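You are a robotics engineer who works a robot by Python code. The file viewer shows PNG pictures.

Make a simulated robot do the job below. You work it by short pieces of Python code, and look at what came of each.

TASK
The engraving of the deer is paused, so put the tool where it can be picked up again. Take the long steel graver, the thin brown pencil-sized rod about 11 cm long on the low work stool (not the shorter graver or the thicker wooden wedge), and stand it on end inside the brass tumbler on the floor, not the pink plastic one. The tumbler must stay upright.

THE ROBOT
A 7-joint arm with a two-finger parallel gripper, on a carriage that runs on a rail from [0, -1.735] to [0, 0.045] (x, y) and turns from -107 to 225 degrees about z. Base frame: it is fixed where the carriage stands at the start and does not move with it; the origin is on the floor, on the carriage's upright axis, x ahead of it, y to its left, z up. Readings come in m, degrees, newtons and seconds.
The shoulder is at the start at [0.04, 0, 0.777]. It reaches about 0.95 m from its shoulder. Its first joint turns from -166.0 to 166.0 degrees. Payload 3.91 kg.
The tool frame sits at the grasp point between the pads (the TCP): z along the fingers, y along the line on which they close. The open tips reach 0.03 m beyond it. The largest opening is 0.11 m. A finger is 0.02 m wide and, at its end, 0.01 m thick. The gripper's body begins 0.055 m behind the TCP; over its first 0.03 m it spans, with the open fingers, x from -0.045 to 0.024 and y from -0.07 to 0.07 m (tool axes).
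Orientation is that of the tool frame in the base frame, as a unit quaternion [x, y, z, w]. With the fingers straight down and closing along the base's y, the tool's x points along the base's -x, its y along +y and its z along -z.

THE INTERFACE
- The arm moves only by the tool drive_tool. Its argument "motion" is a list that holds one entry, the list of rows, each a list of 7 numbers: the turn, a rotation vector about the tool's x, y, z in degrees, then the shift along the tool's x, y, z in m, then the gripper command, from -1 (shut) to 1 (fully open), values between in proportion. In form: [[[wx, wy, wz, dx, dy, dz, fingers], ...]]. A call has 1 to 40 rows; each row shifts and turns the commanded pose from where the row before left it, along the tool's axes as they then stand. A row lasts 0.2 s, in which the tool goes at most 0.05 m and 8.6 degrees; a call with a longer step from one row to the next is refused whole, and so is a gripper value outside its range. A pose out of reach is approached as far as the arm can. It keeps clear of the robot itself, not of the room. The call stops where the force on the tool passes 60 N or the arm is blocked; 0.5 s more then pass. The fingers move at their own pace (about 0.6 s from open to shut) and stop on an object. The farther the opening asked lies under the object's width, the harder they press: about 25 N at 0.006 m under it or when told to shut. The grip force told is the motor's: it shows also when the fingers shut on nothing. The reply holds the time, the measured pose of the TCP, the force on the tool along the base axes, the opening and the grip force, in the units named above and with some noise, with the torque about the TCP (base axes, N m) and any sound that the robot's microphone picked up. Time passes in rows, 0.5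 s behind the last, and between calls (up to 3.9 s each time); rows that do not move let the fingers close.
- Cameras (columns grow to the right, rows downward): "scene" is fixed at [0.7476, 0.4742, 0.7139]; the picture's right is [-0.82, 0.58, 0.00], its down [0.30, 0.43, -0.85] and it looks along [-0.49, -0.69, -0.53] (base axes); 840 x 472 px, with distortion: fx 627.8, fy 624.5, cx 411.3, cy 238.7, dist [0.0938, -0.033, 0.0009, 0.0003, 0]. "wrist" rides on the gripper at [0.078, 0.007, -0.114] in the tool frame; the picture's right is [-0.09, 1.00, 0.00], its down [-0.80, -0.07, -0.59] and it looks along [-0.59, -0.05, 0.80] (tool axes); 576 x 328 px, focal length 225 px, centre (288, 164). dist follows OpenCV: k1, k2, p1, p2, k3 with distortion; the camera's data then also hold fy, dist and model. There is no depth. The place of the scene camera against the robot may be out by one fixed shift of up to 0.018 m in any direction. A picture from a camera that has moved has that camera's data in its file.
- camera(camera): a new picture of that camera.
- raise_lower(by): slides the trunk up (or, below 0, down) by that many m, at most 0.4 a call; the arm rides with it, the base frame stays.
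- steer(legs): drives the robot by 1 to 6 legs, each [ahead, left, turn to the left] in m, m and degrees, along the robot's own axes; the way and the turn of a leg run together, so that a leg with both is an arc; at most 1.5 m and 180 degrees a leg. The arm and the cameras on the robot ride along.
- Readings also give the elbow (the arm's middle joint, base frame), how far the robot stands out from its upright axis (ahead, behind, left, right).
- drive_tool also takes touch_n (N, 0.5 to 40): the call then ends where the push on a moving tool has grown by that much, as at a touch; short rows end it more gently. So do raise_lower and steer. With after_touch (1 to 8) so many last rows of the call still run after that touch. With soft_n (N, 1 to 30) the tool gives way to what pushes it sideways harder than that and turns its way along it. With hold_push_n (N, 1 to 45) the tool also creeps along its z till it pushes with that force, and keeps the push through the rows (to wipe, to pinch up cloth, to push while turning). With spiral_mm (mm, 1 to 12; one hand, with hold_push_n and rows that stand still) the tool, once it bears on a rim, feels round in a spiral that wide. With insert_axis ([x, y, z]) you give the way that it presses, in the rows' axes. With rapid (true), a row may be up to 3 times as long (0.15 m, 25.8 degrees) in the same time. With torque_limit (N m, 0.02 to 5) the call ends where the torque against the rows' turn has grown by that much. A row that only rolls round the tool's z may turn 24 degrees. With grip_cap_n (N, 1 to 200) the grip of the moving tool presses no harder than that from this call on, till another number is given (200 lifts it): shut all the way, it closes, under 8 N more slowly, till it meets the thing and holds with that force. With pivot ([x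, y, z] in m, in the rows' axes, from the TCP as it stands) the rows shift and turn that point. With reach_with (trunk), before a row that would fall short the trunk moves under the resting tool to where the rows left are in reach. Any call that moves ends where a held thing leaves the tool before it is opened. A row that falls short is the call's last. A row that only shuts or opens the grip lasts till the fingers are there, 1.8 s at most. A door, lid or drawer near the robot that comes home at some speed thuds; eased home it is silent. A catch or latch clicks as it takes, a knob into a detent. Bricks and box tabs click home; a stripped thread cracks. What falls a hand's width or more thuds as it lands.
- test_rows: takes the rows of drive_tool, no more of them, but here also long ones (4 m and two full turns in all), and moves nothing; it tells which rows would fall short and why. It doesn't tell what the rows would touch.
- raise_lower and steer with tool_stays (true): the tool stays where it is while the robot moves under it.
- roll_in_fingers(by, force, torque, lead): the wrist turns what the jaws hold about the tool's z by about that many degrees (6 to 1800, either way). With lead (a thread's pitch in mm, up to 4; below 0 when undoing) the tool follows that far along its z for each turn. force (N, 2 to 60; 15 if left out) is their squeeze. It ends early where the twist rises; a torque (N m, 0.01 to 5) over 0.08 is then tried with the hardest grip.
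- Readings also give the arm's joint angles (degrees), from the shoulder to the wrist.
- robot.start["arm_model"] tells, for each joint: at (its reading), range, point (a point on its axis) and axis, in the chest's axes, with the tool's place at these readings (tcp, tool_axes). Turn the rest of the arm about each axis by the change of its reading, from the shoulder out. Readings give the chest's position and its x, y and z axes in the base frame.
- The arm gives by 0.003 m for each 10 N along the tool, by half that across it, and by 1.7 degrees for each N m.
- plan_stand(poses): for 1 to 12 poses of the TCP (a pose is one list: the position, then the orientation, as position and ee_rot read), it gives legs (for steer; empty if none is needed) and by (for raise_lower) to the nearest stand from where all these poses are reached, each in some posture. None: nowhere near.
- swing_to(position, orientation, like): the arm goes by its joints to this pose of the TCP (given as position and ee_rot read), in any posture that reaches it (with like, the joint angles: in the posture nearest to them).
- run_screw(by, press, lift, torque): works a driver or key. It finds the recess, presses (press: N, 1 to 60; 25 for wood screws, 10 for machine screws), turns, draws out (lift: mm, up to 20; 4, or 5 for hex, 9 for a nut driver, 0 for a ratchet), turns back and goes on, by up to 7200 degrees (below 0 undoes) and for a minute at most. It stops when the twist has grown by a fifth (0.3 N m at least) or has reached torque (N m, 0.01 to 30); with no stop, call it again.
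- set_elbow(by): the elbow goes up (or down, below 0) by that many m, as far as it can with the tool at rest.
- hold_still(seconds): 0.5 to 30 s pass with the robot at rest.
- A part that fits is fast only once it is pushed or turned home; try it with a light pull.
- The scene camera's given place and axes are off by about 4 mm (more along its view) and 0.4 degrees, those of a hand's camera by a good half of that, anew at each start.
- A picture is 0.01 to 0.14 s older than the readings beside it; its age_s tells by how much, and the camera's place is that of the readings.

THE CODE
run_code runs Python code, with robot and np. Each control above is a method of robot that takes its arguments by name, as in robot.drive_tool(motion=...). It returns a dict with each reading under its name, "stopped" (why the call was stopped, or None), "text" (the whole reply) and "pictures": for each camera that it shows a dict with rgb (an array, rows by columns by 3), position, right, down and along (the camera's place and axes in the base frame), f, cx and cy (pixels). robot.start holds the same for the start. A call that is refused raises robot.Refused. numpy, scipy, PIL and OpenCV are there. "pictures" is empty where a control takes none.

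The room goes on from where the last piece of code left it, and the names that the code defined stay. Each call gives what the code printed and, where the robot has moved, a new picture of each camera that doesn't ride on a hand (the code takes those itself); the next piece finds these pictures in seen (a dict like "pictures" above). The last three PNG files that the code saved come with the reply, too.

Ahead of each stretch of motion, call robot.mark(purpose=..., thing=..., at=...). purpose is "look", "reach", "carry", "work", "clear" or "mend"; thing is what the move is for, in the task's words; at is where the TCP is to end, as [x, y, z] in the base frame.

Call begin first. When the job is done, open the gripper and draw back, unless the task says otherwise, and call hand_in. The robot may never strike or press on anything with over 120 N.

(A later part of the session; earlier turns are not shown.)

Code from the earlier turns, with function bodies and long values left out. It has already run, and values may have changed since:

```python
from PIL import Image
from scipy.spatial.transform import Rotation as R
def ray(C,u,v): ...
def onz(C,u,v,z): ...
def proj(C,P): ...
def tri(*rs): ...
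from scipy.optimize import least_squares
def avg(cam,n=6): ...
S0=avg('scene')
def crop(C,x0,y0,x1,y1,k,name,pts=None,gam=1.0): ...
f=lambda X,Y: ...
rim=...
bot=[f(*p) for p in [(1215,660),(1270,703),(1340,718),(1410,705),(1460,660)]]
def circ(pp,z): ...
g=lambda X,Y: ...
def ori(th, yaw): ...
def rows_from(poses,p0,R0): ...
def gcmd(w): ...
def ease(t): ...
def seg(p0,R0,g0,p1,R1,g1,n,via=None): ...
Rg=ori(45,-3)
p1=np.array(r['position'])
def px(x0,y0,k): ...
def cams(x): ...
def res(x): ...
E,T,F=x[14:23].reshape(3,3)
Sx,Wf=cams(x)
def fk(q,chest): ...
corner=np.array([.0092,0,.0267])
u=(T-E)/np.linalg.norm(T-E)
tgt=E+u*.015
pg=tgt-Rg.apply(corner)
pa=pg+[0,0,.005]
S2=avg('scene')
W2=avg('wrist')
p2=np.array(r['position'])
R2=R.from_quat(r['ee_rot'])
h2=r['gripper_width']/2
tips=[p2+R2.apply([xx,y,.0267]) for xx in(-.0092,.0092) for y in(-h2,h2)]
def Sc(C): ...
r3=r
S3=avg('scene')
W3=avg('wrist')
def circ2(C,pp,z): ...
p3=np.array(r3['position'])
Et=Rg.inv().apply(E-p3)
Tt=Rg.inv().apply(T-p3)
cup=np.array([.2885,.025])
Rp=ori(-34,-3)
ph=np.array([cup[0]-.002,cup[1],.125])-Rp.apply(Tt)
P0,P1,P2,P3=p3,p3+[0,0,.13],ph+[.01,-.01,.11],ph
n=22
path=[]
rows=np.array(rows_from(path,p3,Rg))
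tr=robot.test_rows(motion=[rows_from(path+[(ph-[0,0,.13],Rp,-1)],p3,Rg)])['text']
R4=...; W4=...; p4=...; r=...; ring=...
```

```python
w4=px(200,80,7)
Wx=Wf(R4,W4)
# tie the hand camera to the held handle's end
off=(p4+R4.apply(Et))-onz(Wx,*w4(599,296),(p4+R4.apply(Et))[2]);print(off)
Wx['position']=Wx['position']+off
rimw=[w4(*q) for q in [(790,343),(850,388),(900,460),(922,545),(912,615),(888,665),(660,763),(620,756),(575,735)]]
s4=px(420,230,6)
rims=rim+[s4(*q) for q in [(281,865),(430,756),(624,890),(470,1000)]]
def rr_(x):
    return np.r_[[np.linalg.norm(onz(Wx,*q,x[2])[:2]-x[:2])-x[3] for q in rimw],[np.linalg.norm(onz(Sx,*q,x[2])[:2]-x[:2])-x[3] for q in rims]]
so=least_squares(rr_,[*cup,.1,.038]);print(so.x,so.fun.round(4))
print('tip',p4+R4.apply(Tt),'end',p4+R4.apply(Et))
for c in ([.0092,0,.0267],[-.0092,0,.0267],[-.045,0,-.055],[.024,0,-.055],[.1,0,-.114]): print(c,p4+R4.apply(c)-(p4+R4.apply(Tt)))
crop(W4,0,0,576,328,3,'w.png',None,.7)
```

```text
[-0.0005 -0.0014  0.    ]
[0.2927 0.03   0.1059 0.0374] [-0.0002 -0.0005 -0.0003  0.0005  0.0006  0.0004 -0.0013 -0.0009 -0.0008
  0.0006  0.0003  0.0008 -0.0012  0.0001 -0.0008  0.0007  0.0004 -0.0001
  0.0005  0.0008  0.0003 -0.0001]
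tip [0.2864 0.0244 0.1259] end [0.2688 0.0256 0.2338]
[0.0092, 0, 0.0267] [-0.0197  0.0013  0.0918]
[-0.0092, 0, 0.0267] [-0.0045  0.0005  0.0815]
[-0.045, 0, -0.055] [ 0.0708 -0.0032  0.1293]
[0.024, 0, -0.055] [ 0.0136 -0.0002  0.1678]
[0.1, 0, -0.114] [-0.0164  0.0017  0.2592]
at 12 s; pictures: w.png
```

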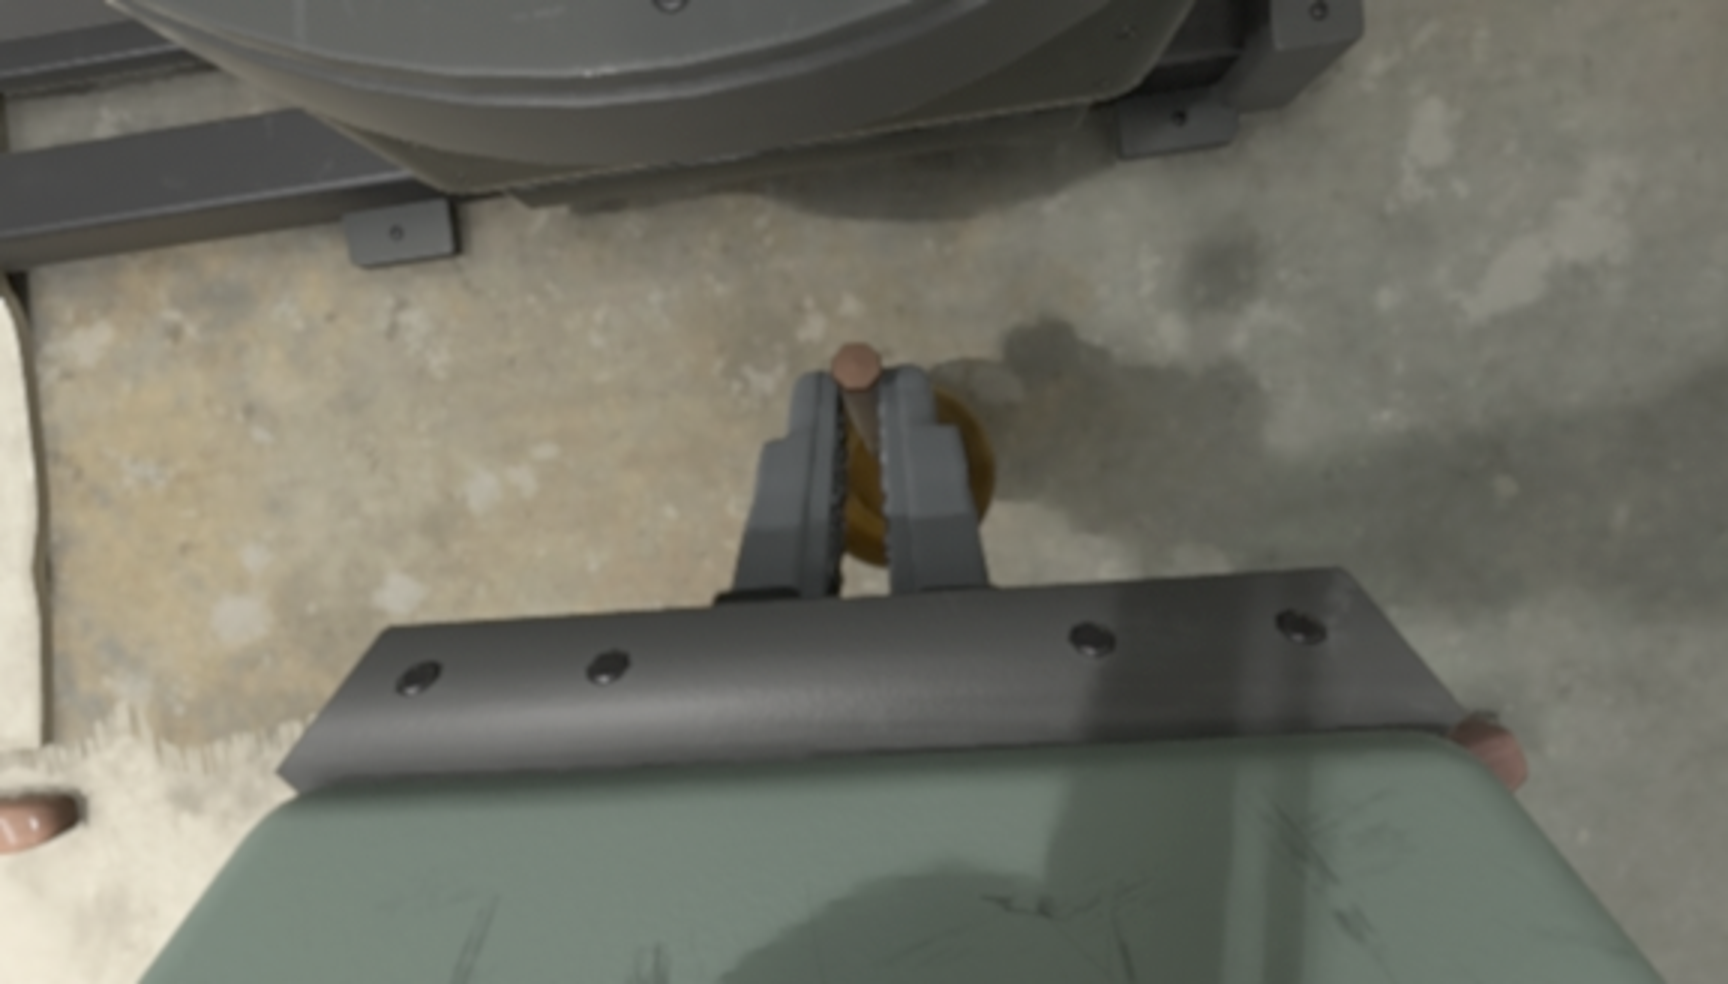

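```python
cup=so.x[:2].copy()
p5=np.array([cup[0]-.001,cup[1]-.001,.022])-Rp.apply(Tt)
path=[];n=8
for i in range(1,n+1):
    t=ease(i/n);e=ease(min(1,i/n*1.6))
    path.append((p4+(p5-p4)*np.array([e,e,t]),Rp,-1))
robot.mark(purpose="carry",thing="long steel graver",at=[float(v) for v in p5-[0,0,.017]])
r=robot.drive_tool(motion=[rows_from(path,p4,Rp)]);print(p5);print(r['text']);r5=r
S5=avg('scene');W5=avg('wrist')
p5m=np.array(r['position']);R5=R.from_quat(r['ee_rot'])
pts=np.array([p5m+R5.apply(Et),p5m+R5.apply(Tt)]+ring(cup,.0374,.1059))
crop(Sc(S5),420,300,580,450,7,'s.png',pts,.6)
crop(Wf(R5,W5),200,70,380,230,7,'w.png',pts,.6)
```

```text
[0.2946 0.0288 0.1308]
time_s: 14.2
position: [0.2935, 0.0285, 0.1291]
ee_rot: [0.025, 0.956, 0.005, -0.292]
contact_force: [0.4, -0.8, -0.7]
torque: [-0.02, -0.01, 0.01]
gripper_width: 0.0083
gripper_force: 25.4
joint angles: [-12.6, 102.4, -8.6, 83.4, 32.4, 32.0, -18.4]
elbow: [0.3945, 0.0746, 0.6595]
joints allow a turn about the tool's z of: [210.0, -210.0]
trunk travel left (down, up): [-0.222, 0.368]
robot x, y, heading: [0.0048, -0.0001, -0.1]
stands out: [0.484, 0.209, 0.255, 1.945]
chest position: [-0.0004, -0.0008, 0.7772]
chest axes: [[1.0, 0.0, 0.0], [0.0, 1.0, 0.0], [0.0, 0.0, 1.0]]
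at 14 s; pictures: scene, s.png, w.png
```

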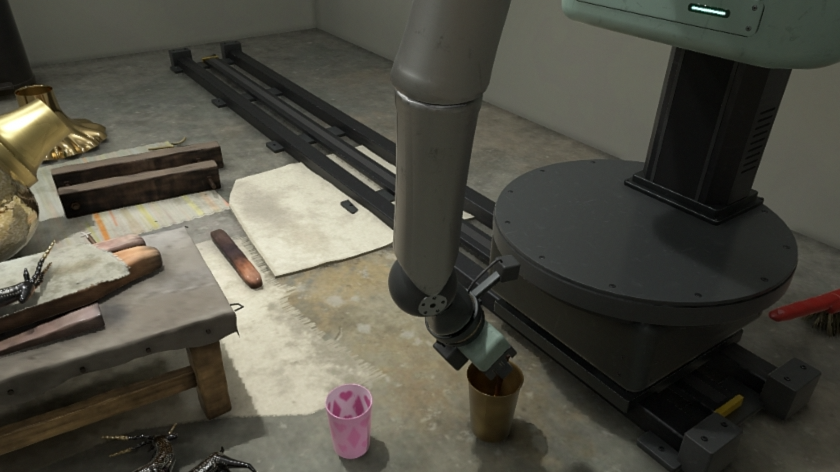

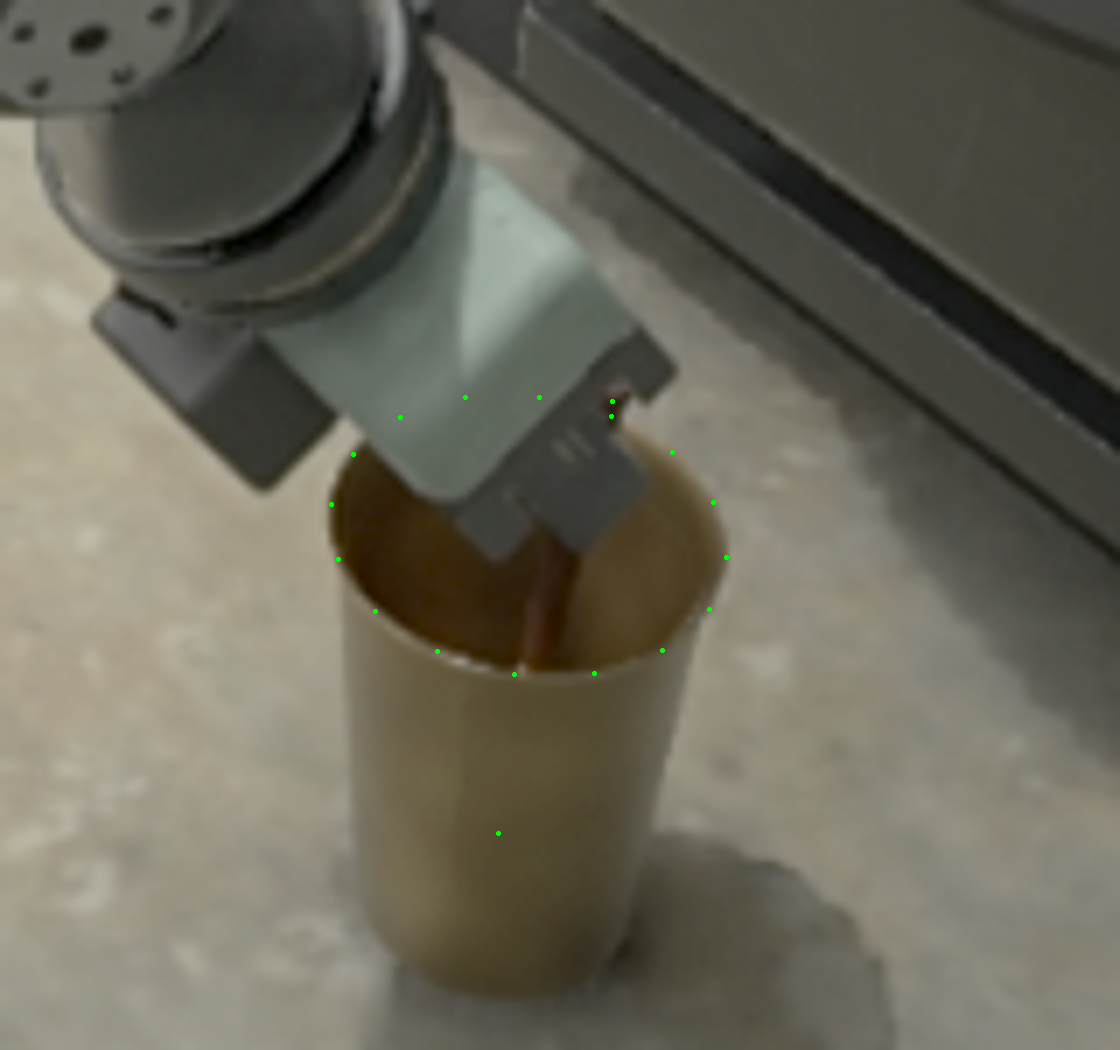

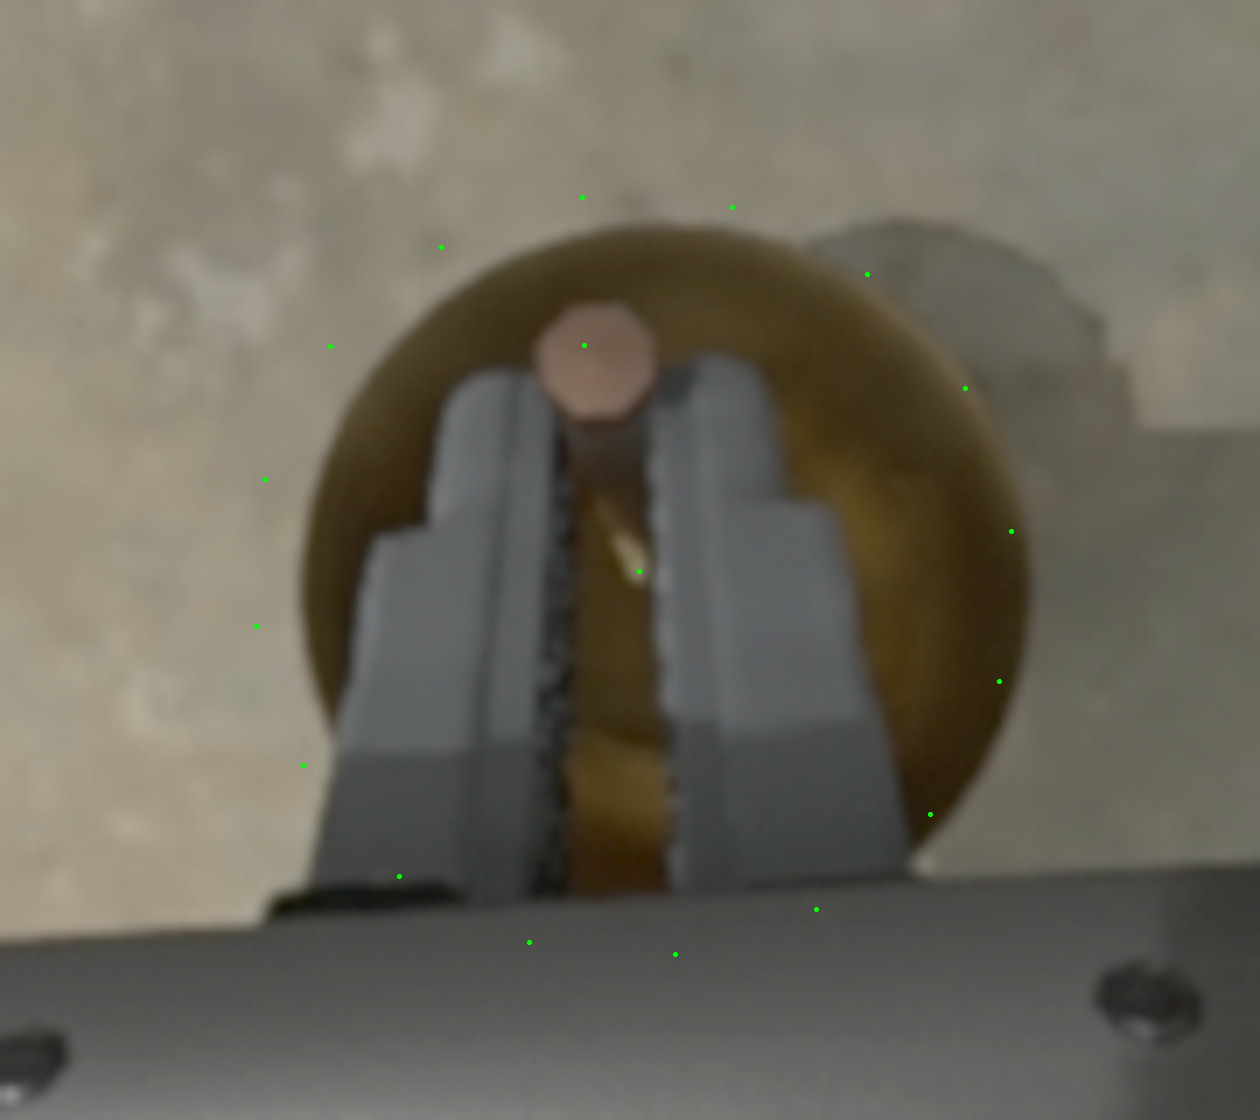

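```python
dz=np.cumsum([.003,.003,.002,.002,.0015,.0015]+[.001]*9)
path=[(p5m+np.array([.0005*min(1,(i+1)/3),.002*min(1,(i+1)/3),-z]),Rp,-1) for i,z in enumerate(dz)]
r=robot.drive_tool(motion=[rows_from(path,p5m,Rp)],touch_n=1.8);print(r['text']);r6=r
S6=avg('scene');W6=avg('wrist')
p6=np.array(r['position']);R6=R.from_quat(r['ee_rot']);print('tip',p6+R6.apply(Tt))
crop(S6,420,300,580,450,7,'s.png',None,.6)
crop(W6,200,70,380,230,7,'w.png',None,.6)
```

```text
time_s: 16.3
position: [0.2948, 0.0303, 0.1176]
ee_rot: [0.025, 0.956, 0.006, -0.293]
contact_force: [-0.4, -1.3, 0.8]
torque: [0.0, -0.04, 0.03]
gripper_width: 0.0083
gripper_force: 25.2
joint angles: [-12.9, 104.4, -8.6, 80.6, 32.3, 32.8, -17.5]
elbow: [0.3895, 0.0754, 0.6463]
joints allow a turn about the tool's z of: [210.0, -210.0]
trunk travel left (down, up): [-0.222, 0.368]
robot x, y, heading: [0.0048, -0.0001, -0.1]
stands out: [0.482, 0.209, 0.255, 1.945]
chest position: [-0.0004, -0.0008, 0.7772]
chest axes: [[1.0, 0.0, 0.0], [0.0, 1.0, 0.0], [0.0, 0.0, 1.0]]
stopped in row 8: the force on the tool changed by as much as was asked; the commanded pose now lies on the row's line, as far along as the tool got
tip [0.2918 0.0301 0.0088]
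at 16 s; pictures: scene, s.png, w.png
```

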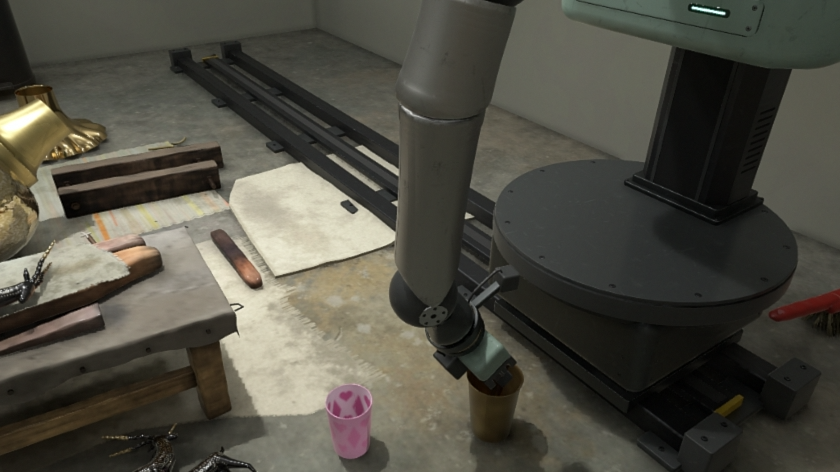

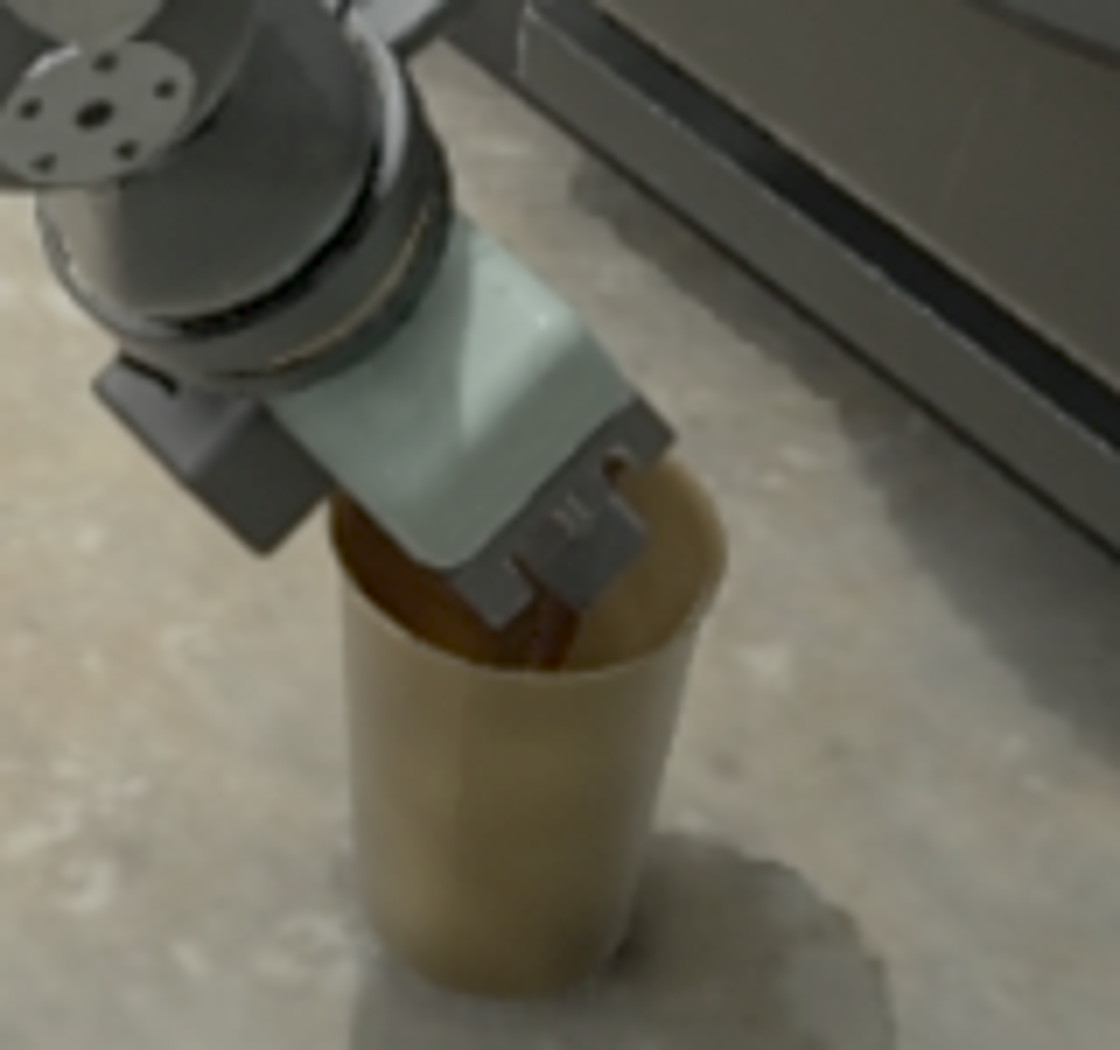

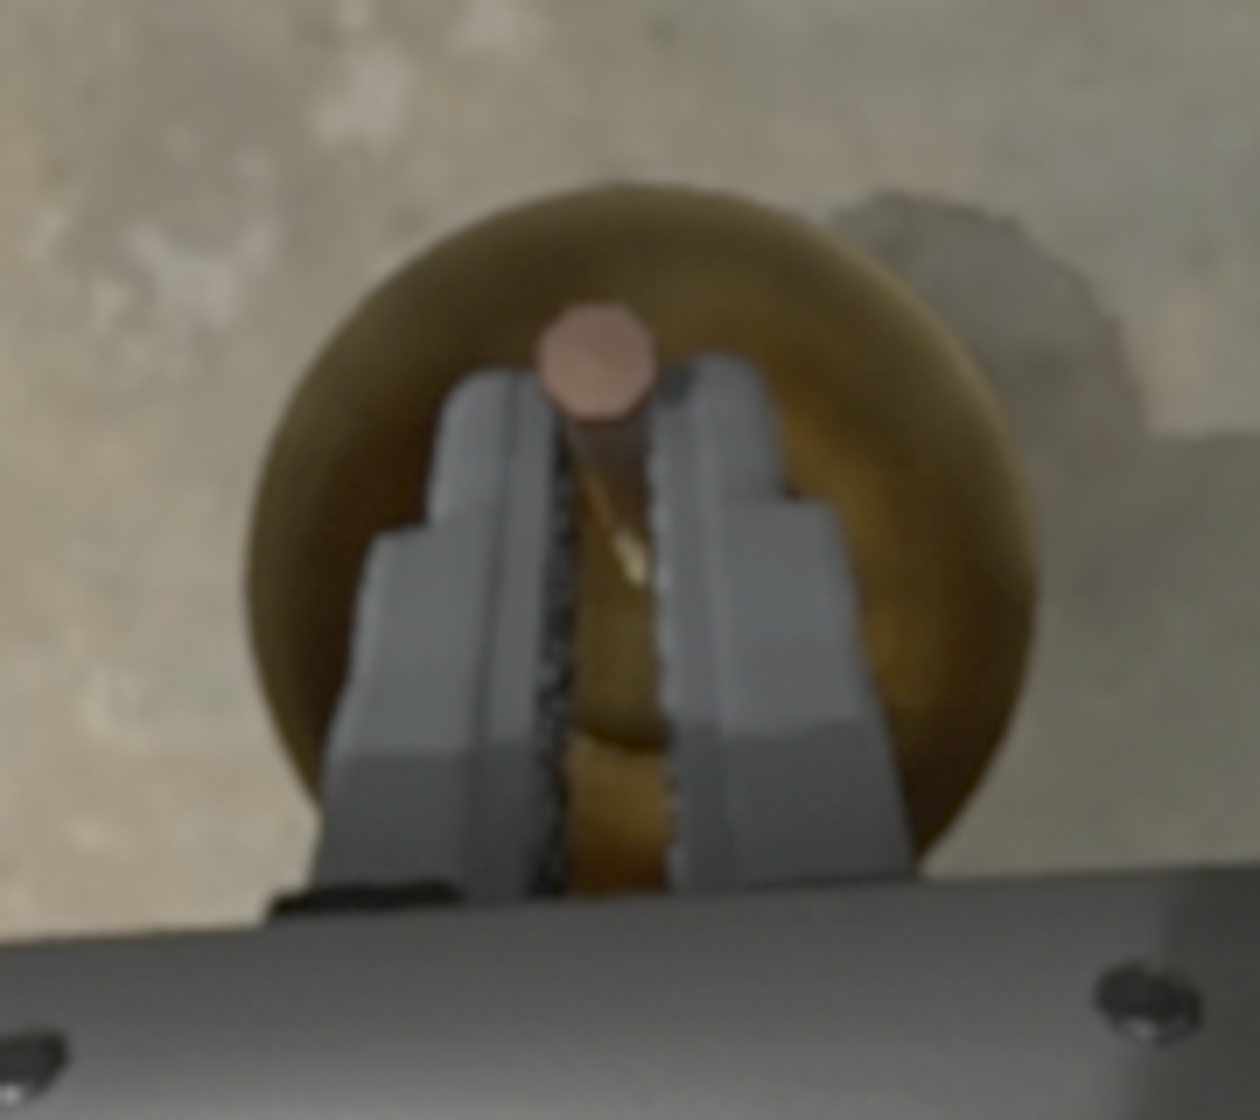

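```python
pend=p6+np.array([.05,-.003,.13])
robot.mark(purpose="clear",thing="long steel graver",at=[float(v) for v in pend])
r=robot.drive_tool(motion=[[[0,0,0,0,0,0,gcmd(.018)]]]);print(r['text']);r7=r
W7=avg('wrist');crop(W7,200,70,380,230,7,'w.png',None,.6)
```

```text
time_s: 16.9
position: [0.2947, 0.0303, 0.1176]
ee_rot: [0.025, 0.956, 0.006, -0.293]
contact_force: [0.2, 0.3, 0.0]
mean force: [0.11, -0.02, 0.39]
torque: [0.01, -0.03, -0.02]
gripper_width: 0.0182
gripper_force: 0.1
joint angles: [-12.9, 104.4, -8.6, 80.6, 32.3, 32.8, -17.5]
elbow: [0.3918, 0.0767, 0.6455]
joints allow a turn about the tool's z of: [210.0, -210.0]
trunk travel left (down, up): [-0.222, 0.368]
robot x, y, heading: [0.0048, -0.0001, -0.1]
stands out: [0.482, 0.209, 0.255, 1.945]
chest position: [-0.0004, -0.0008, 0.7772]
chest axes: [[1.0, 0.0, 0.0], [0.0, 1.0, 0.0], [0.0, 0.0, 1.0]]
at 17 s; pictures: scene, w.png
```

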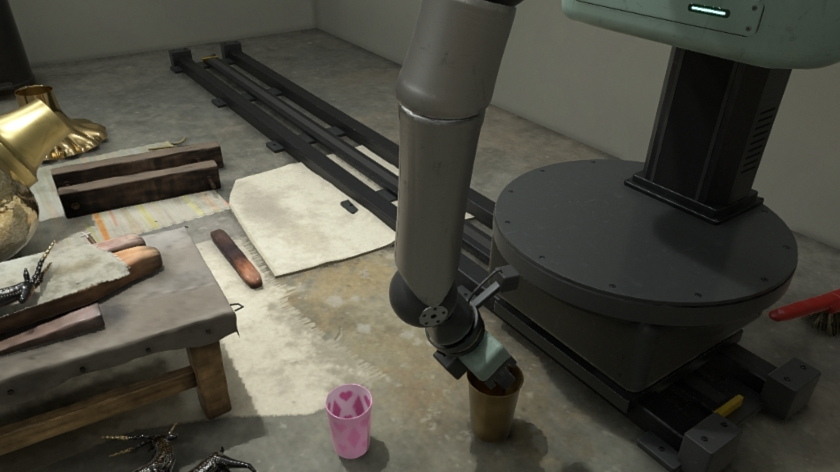

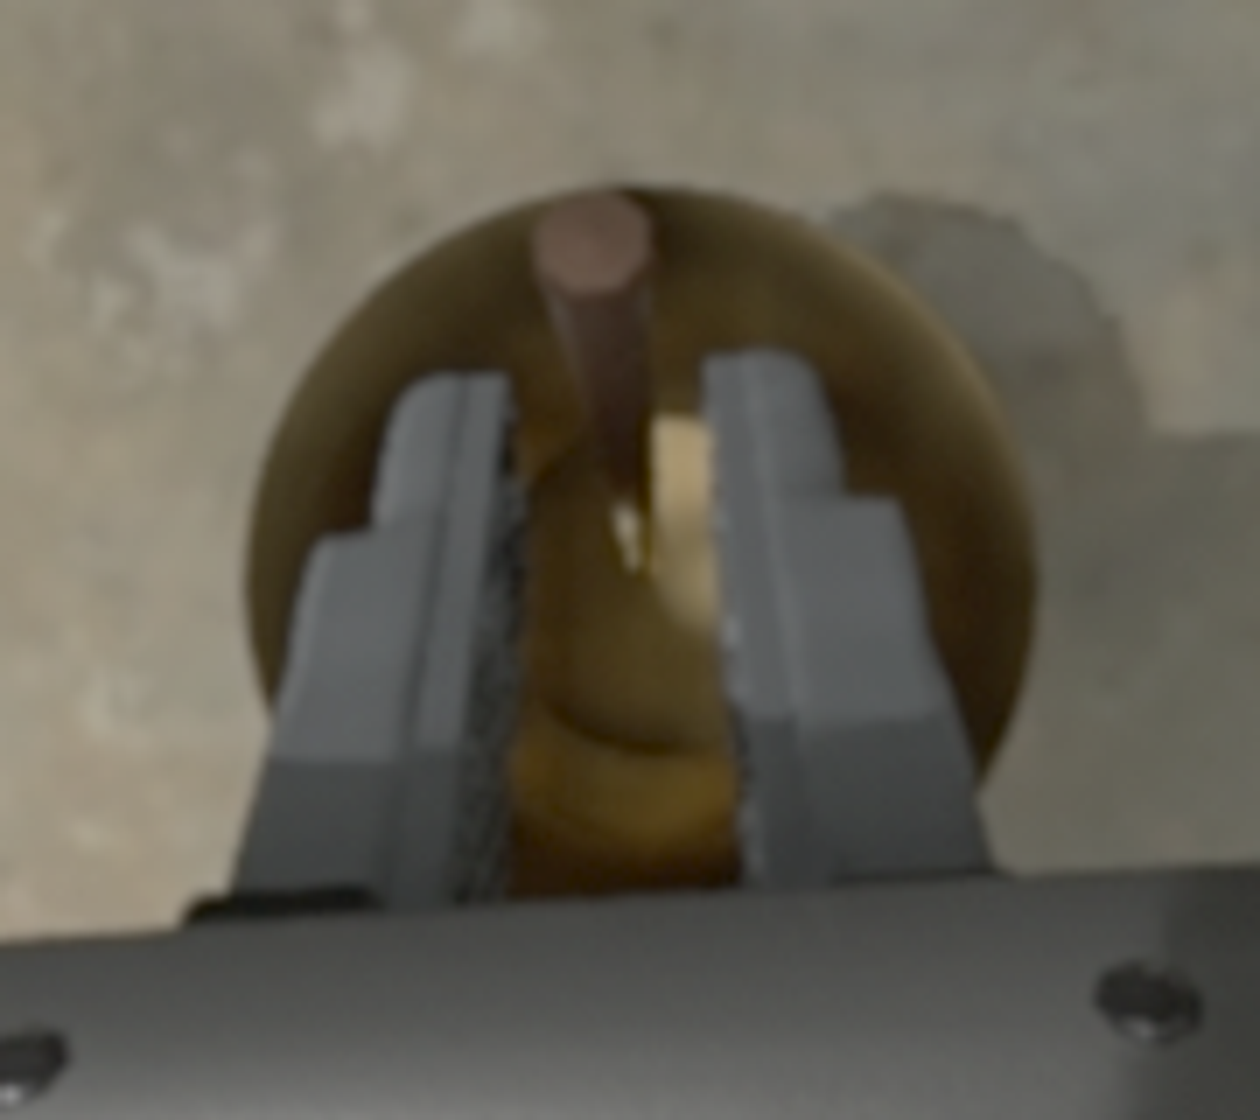

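```python
p7=np.array(r7['position']);n=9
gs=[gcmd(.018)]*5+[-.1,.5,1,1]
path=[(p7+(pend-p7)*ease(i/n),Rp,gs[i-1]) for i in range(1,n+1)]
r=robot.drive_tool(motion=[rows_from(path,p7,Rp)]);print(r['text'])
S8=avg('scene');W8=avg('wrist')
crop(S8,430,320,560,450,8,'s.png',None,.6)
crop(W8,200,50,380,210,7,'w.png',None,.6)
d=np.abs(S8['rgb'].astype(int)-S0['rgb'].astype(int)).max(2)
Image.fromarray(np.clip(d*4,0,255).astype(np.uint8)).resize((1680,944)).save('d.png')
```

```text
time_s: 19.0
position: [0.3462, 0.0275, 0.2468]
ee_rot: [0.025, 0.956, 0.005, -0.293]
contact_force: [0.6, -0.5, 0.1]
torque: [0.01, -0.01, -0.02]
gripper_width: 0.1098
gripper_force: 0.1
joint angles: [-13.4, 85.3, -10.9, 95.6, 29.3, 37.5, -17.2]
elbow: [0.4111, 0.085, 0.7703]
joints allow a turn about the tool's z of: [210.0, -220.0]
trunk travel left (down, up): [-0.222, 0.368]
robot x, y, heading: [0.0048, -0.0001, -0.1]
stands out: [0.523, 0.209, 0.255, 1.945]
chest position: [-0.0004, -0.0008, 0.7772]
chest axes: [[1.0, 0.0, 0.0], [0.0, 1.0, 0.0], [0.0, 0.0, 1.0]]
at 19 s; pictures: scene, s.png, w.png, d.png
```

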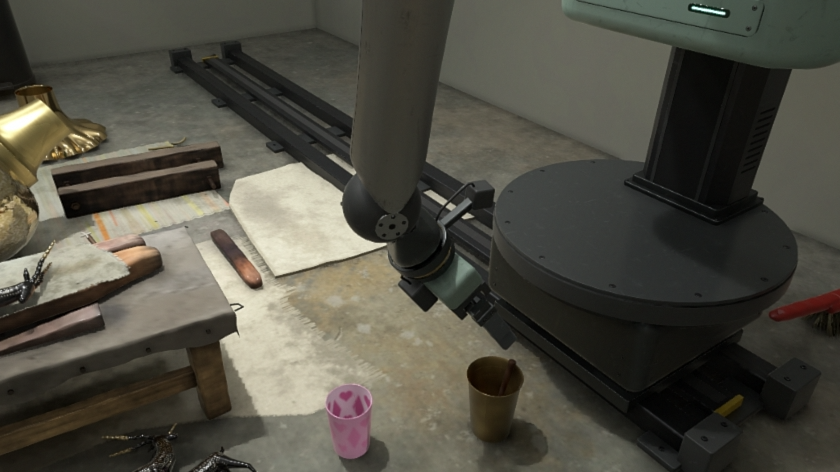

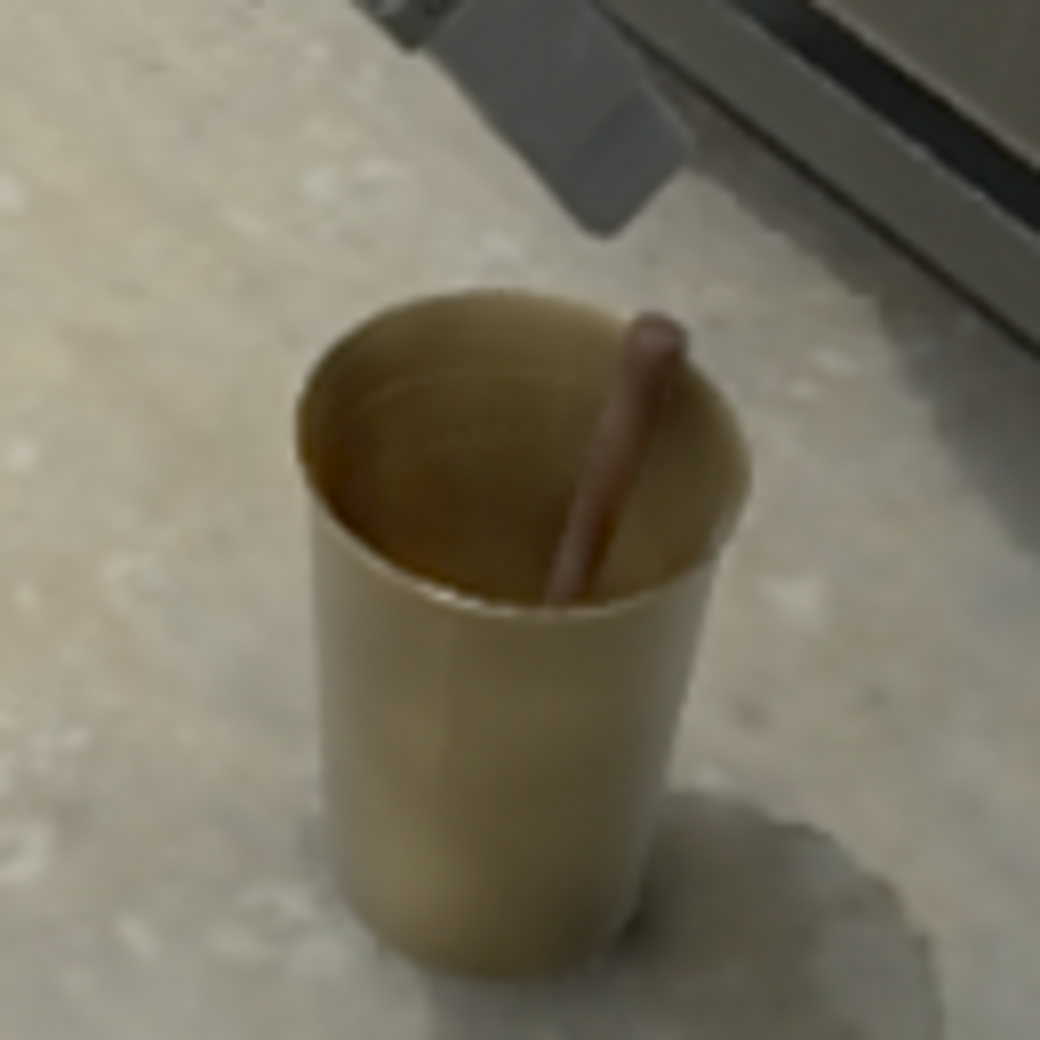

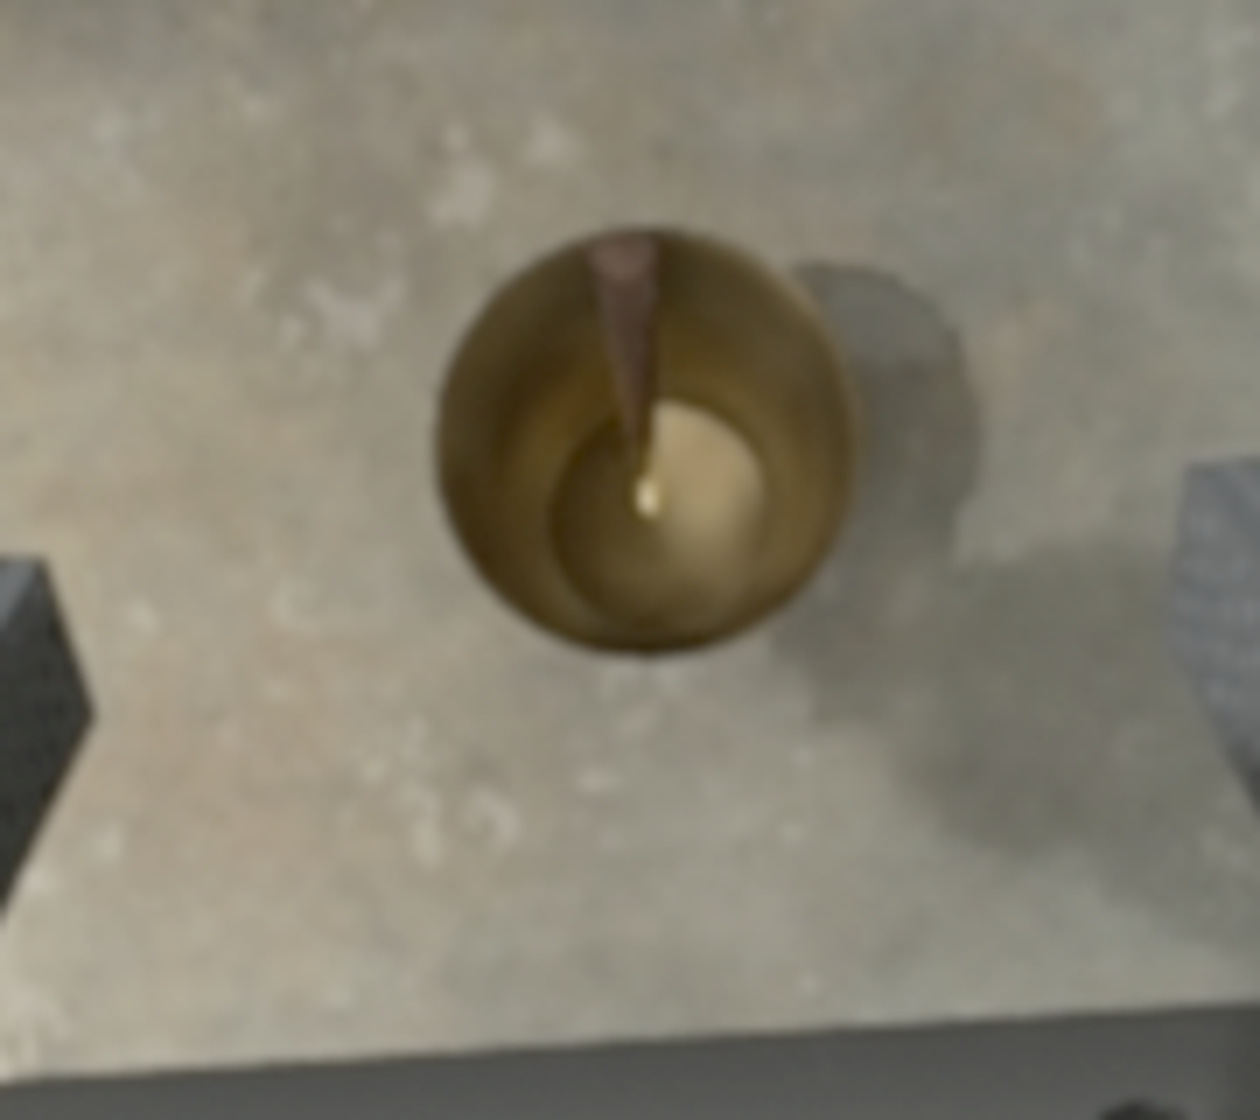

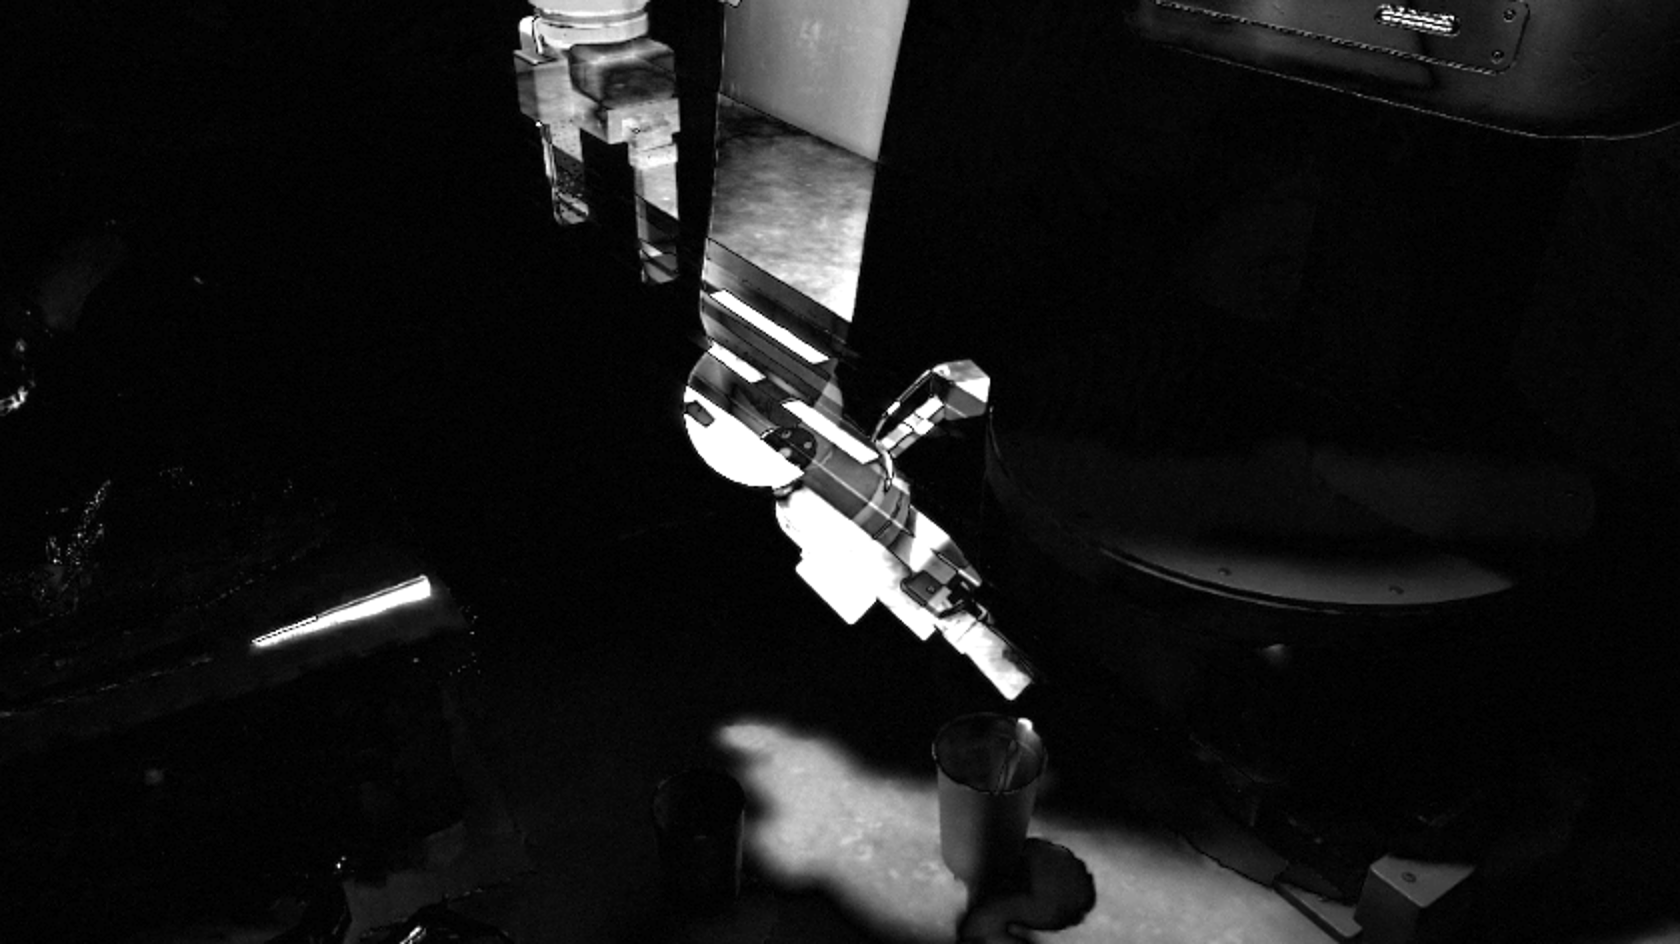

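Request:
hand_in()

```text
Handed in.
```

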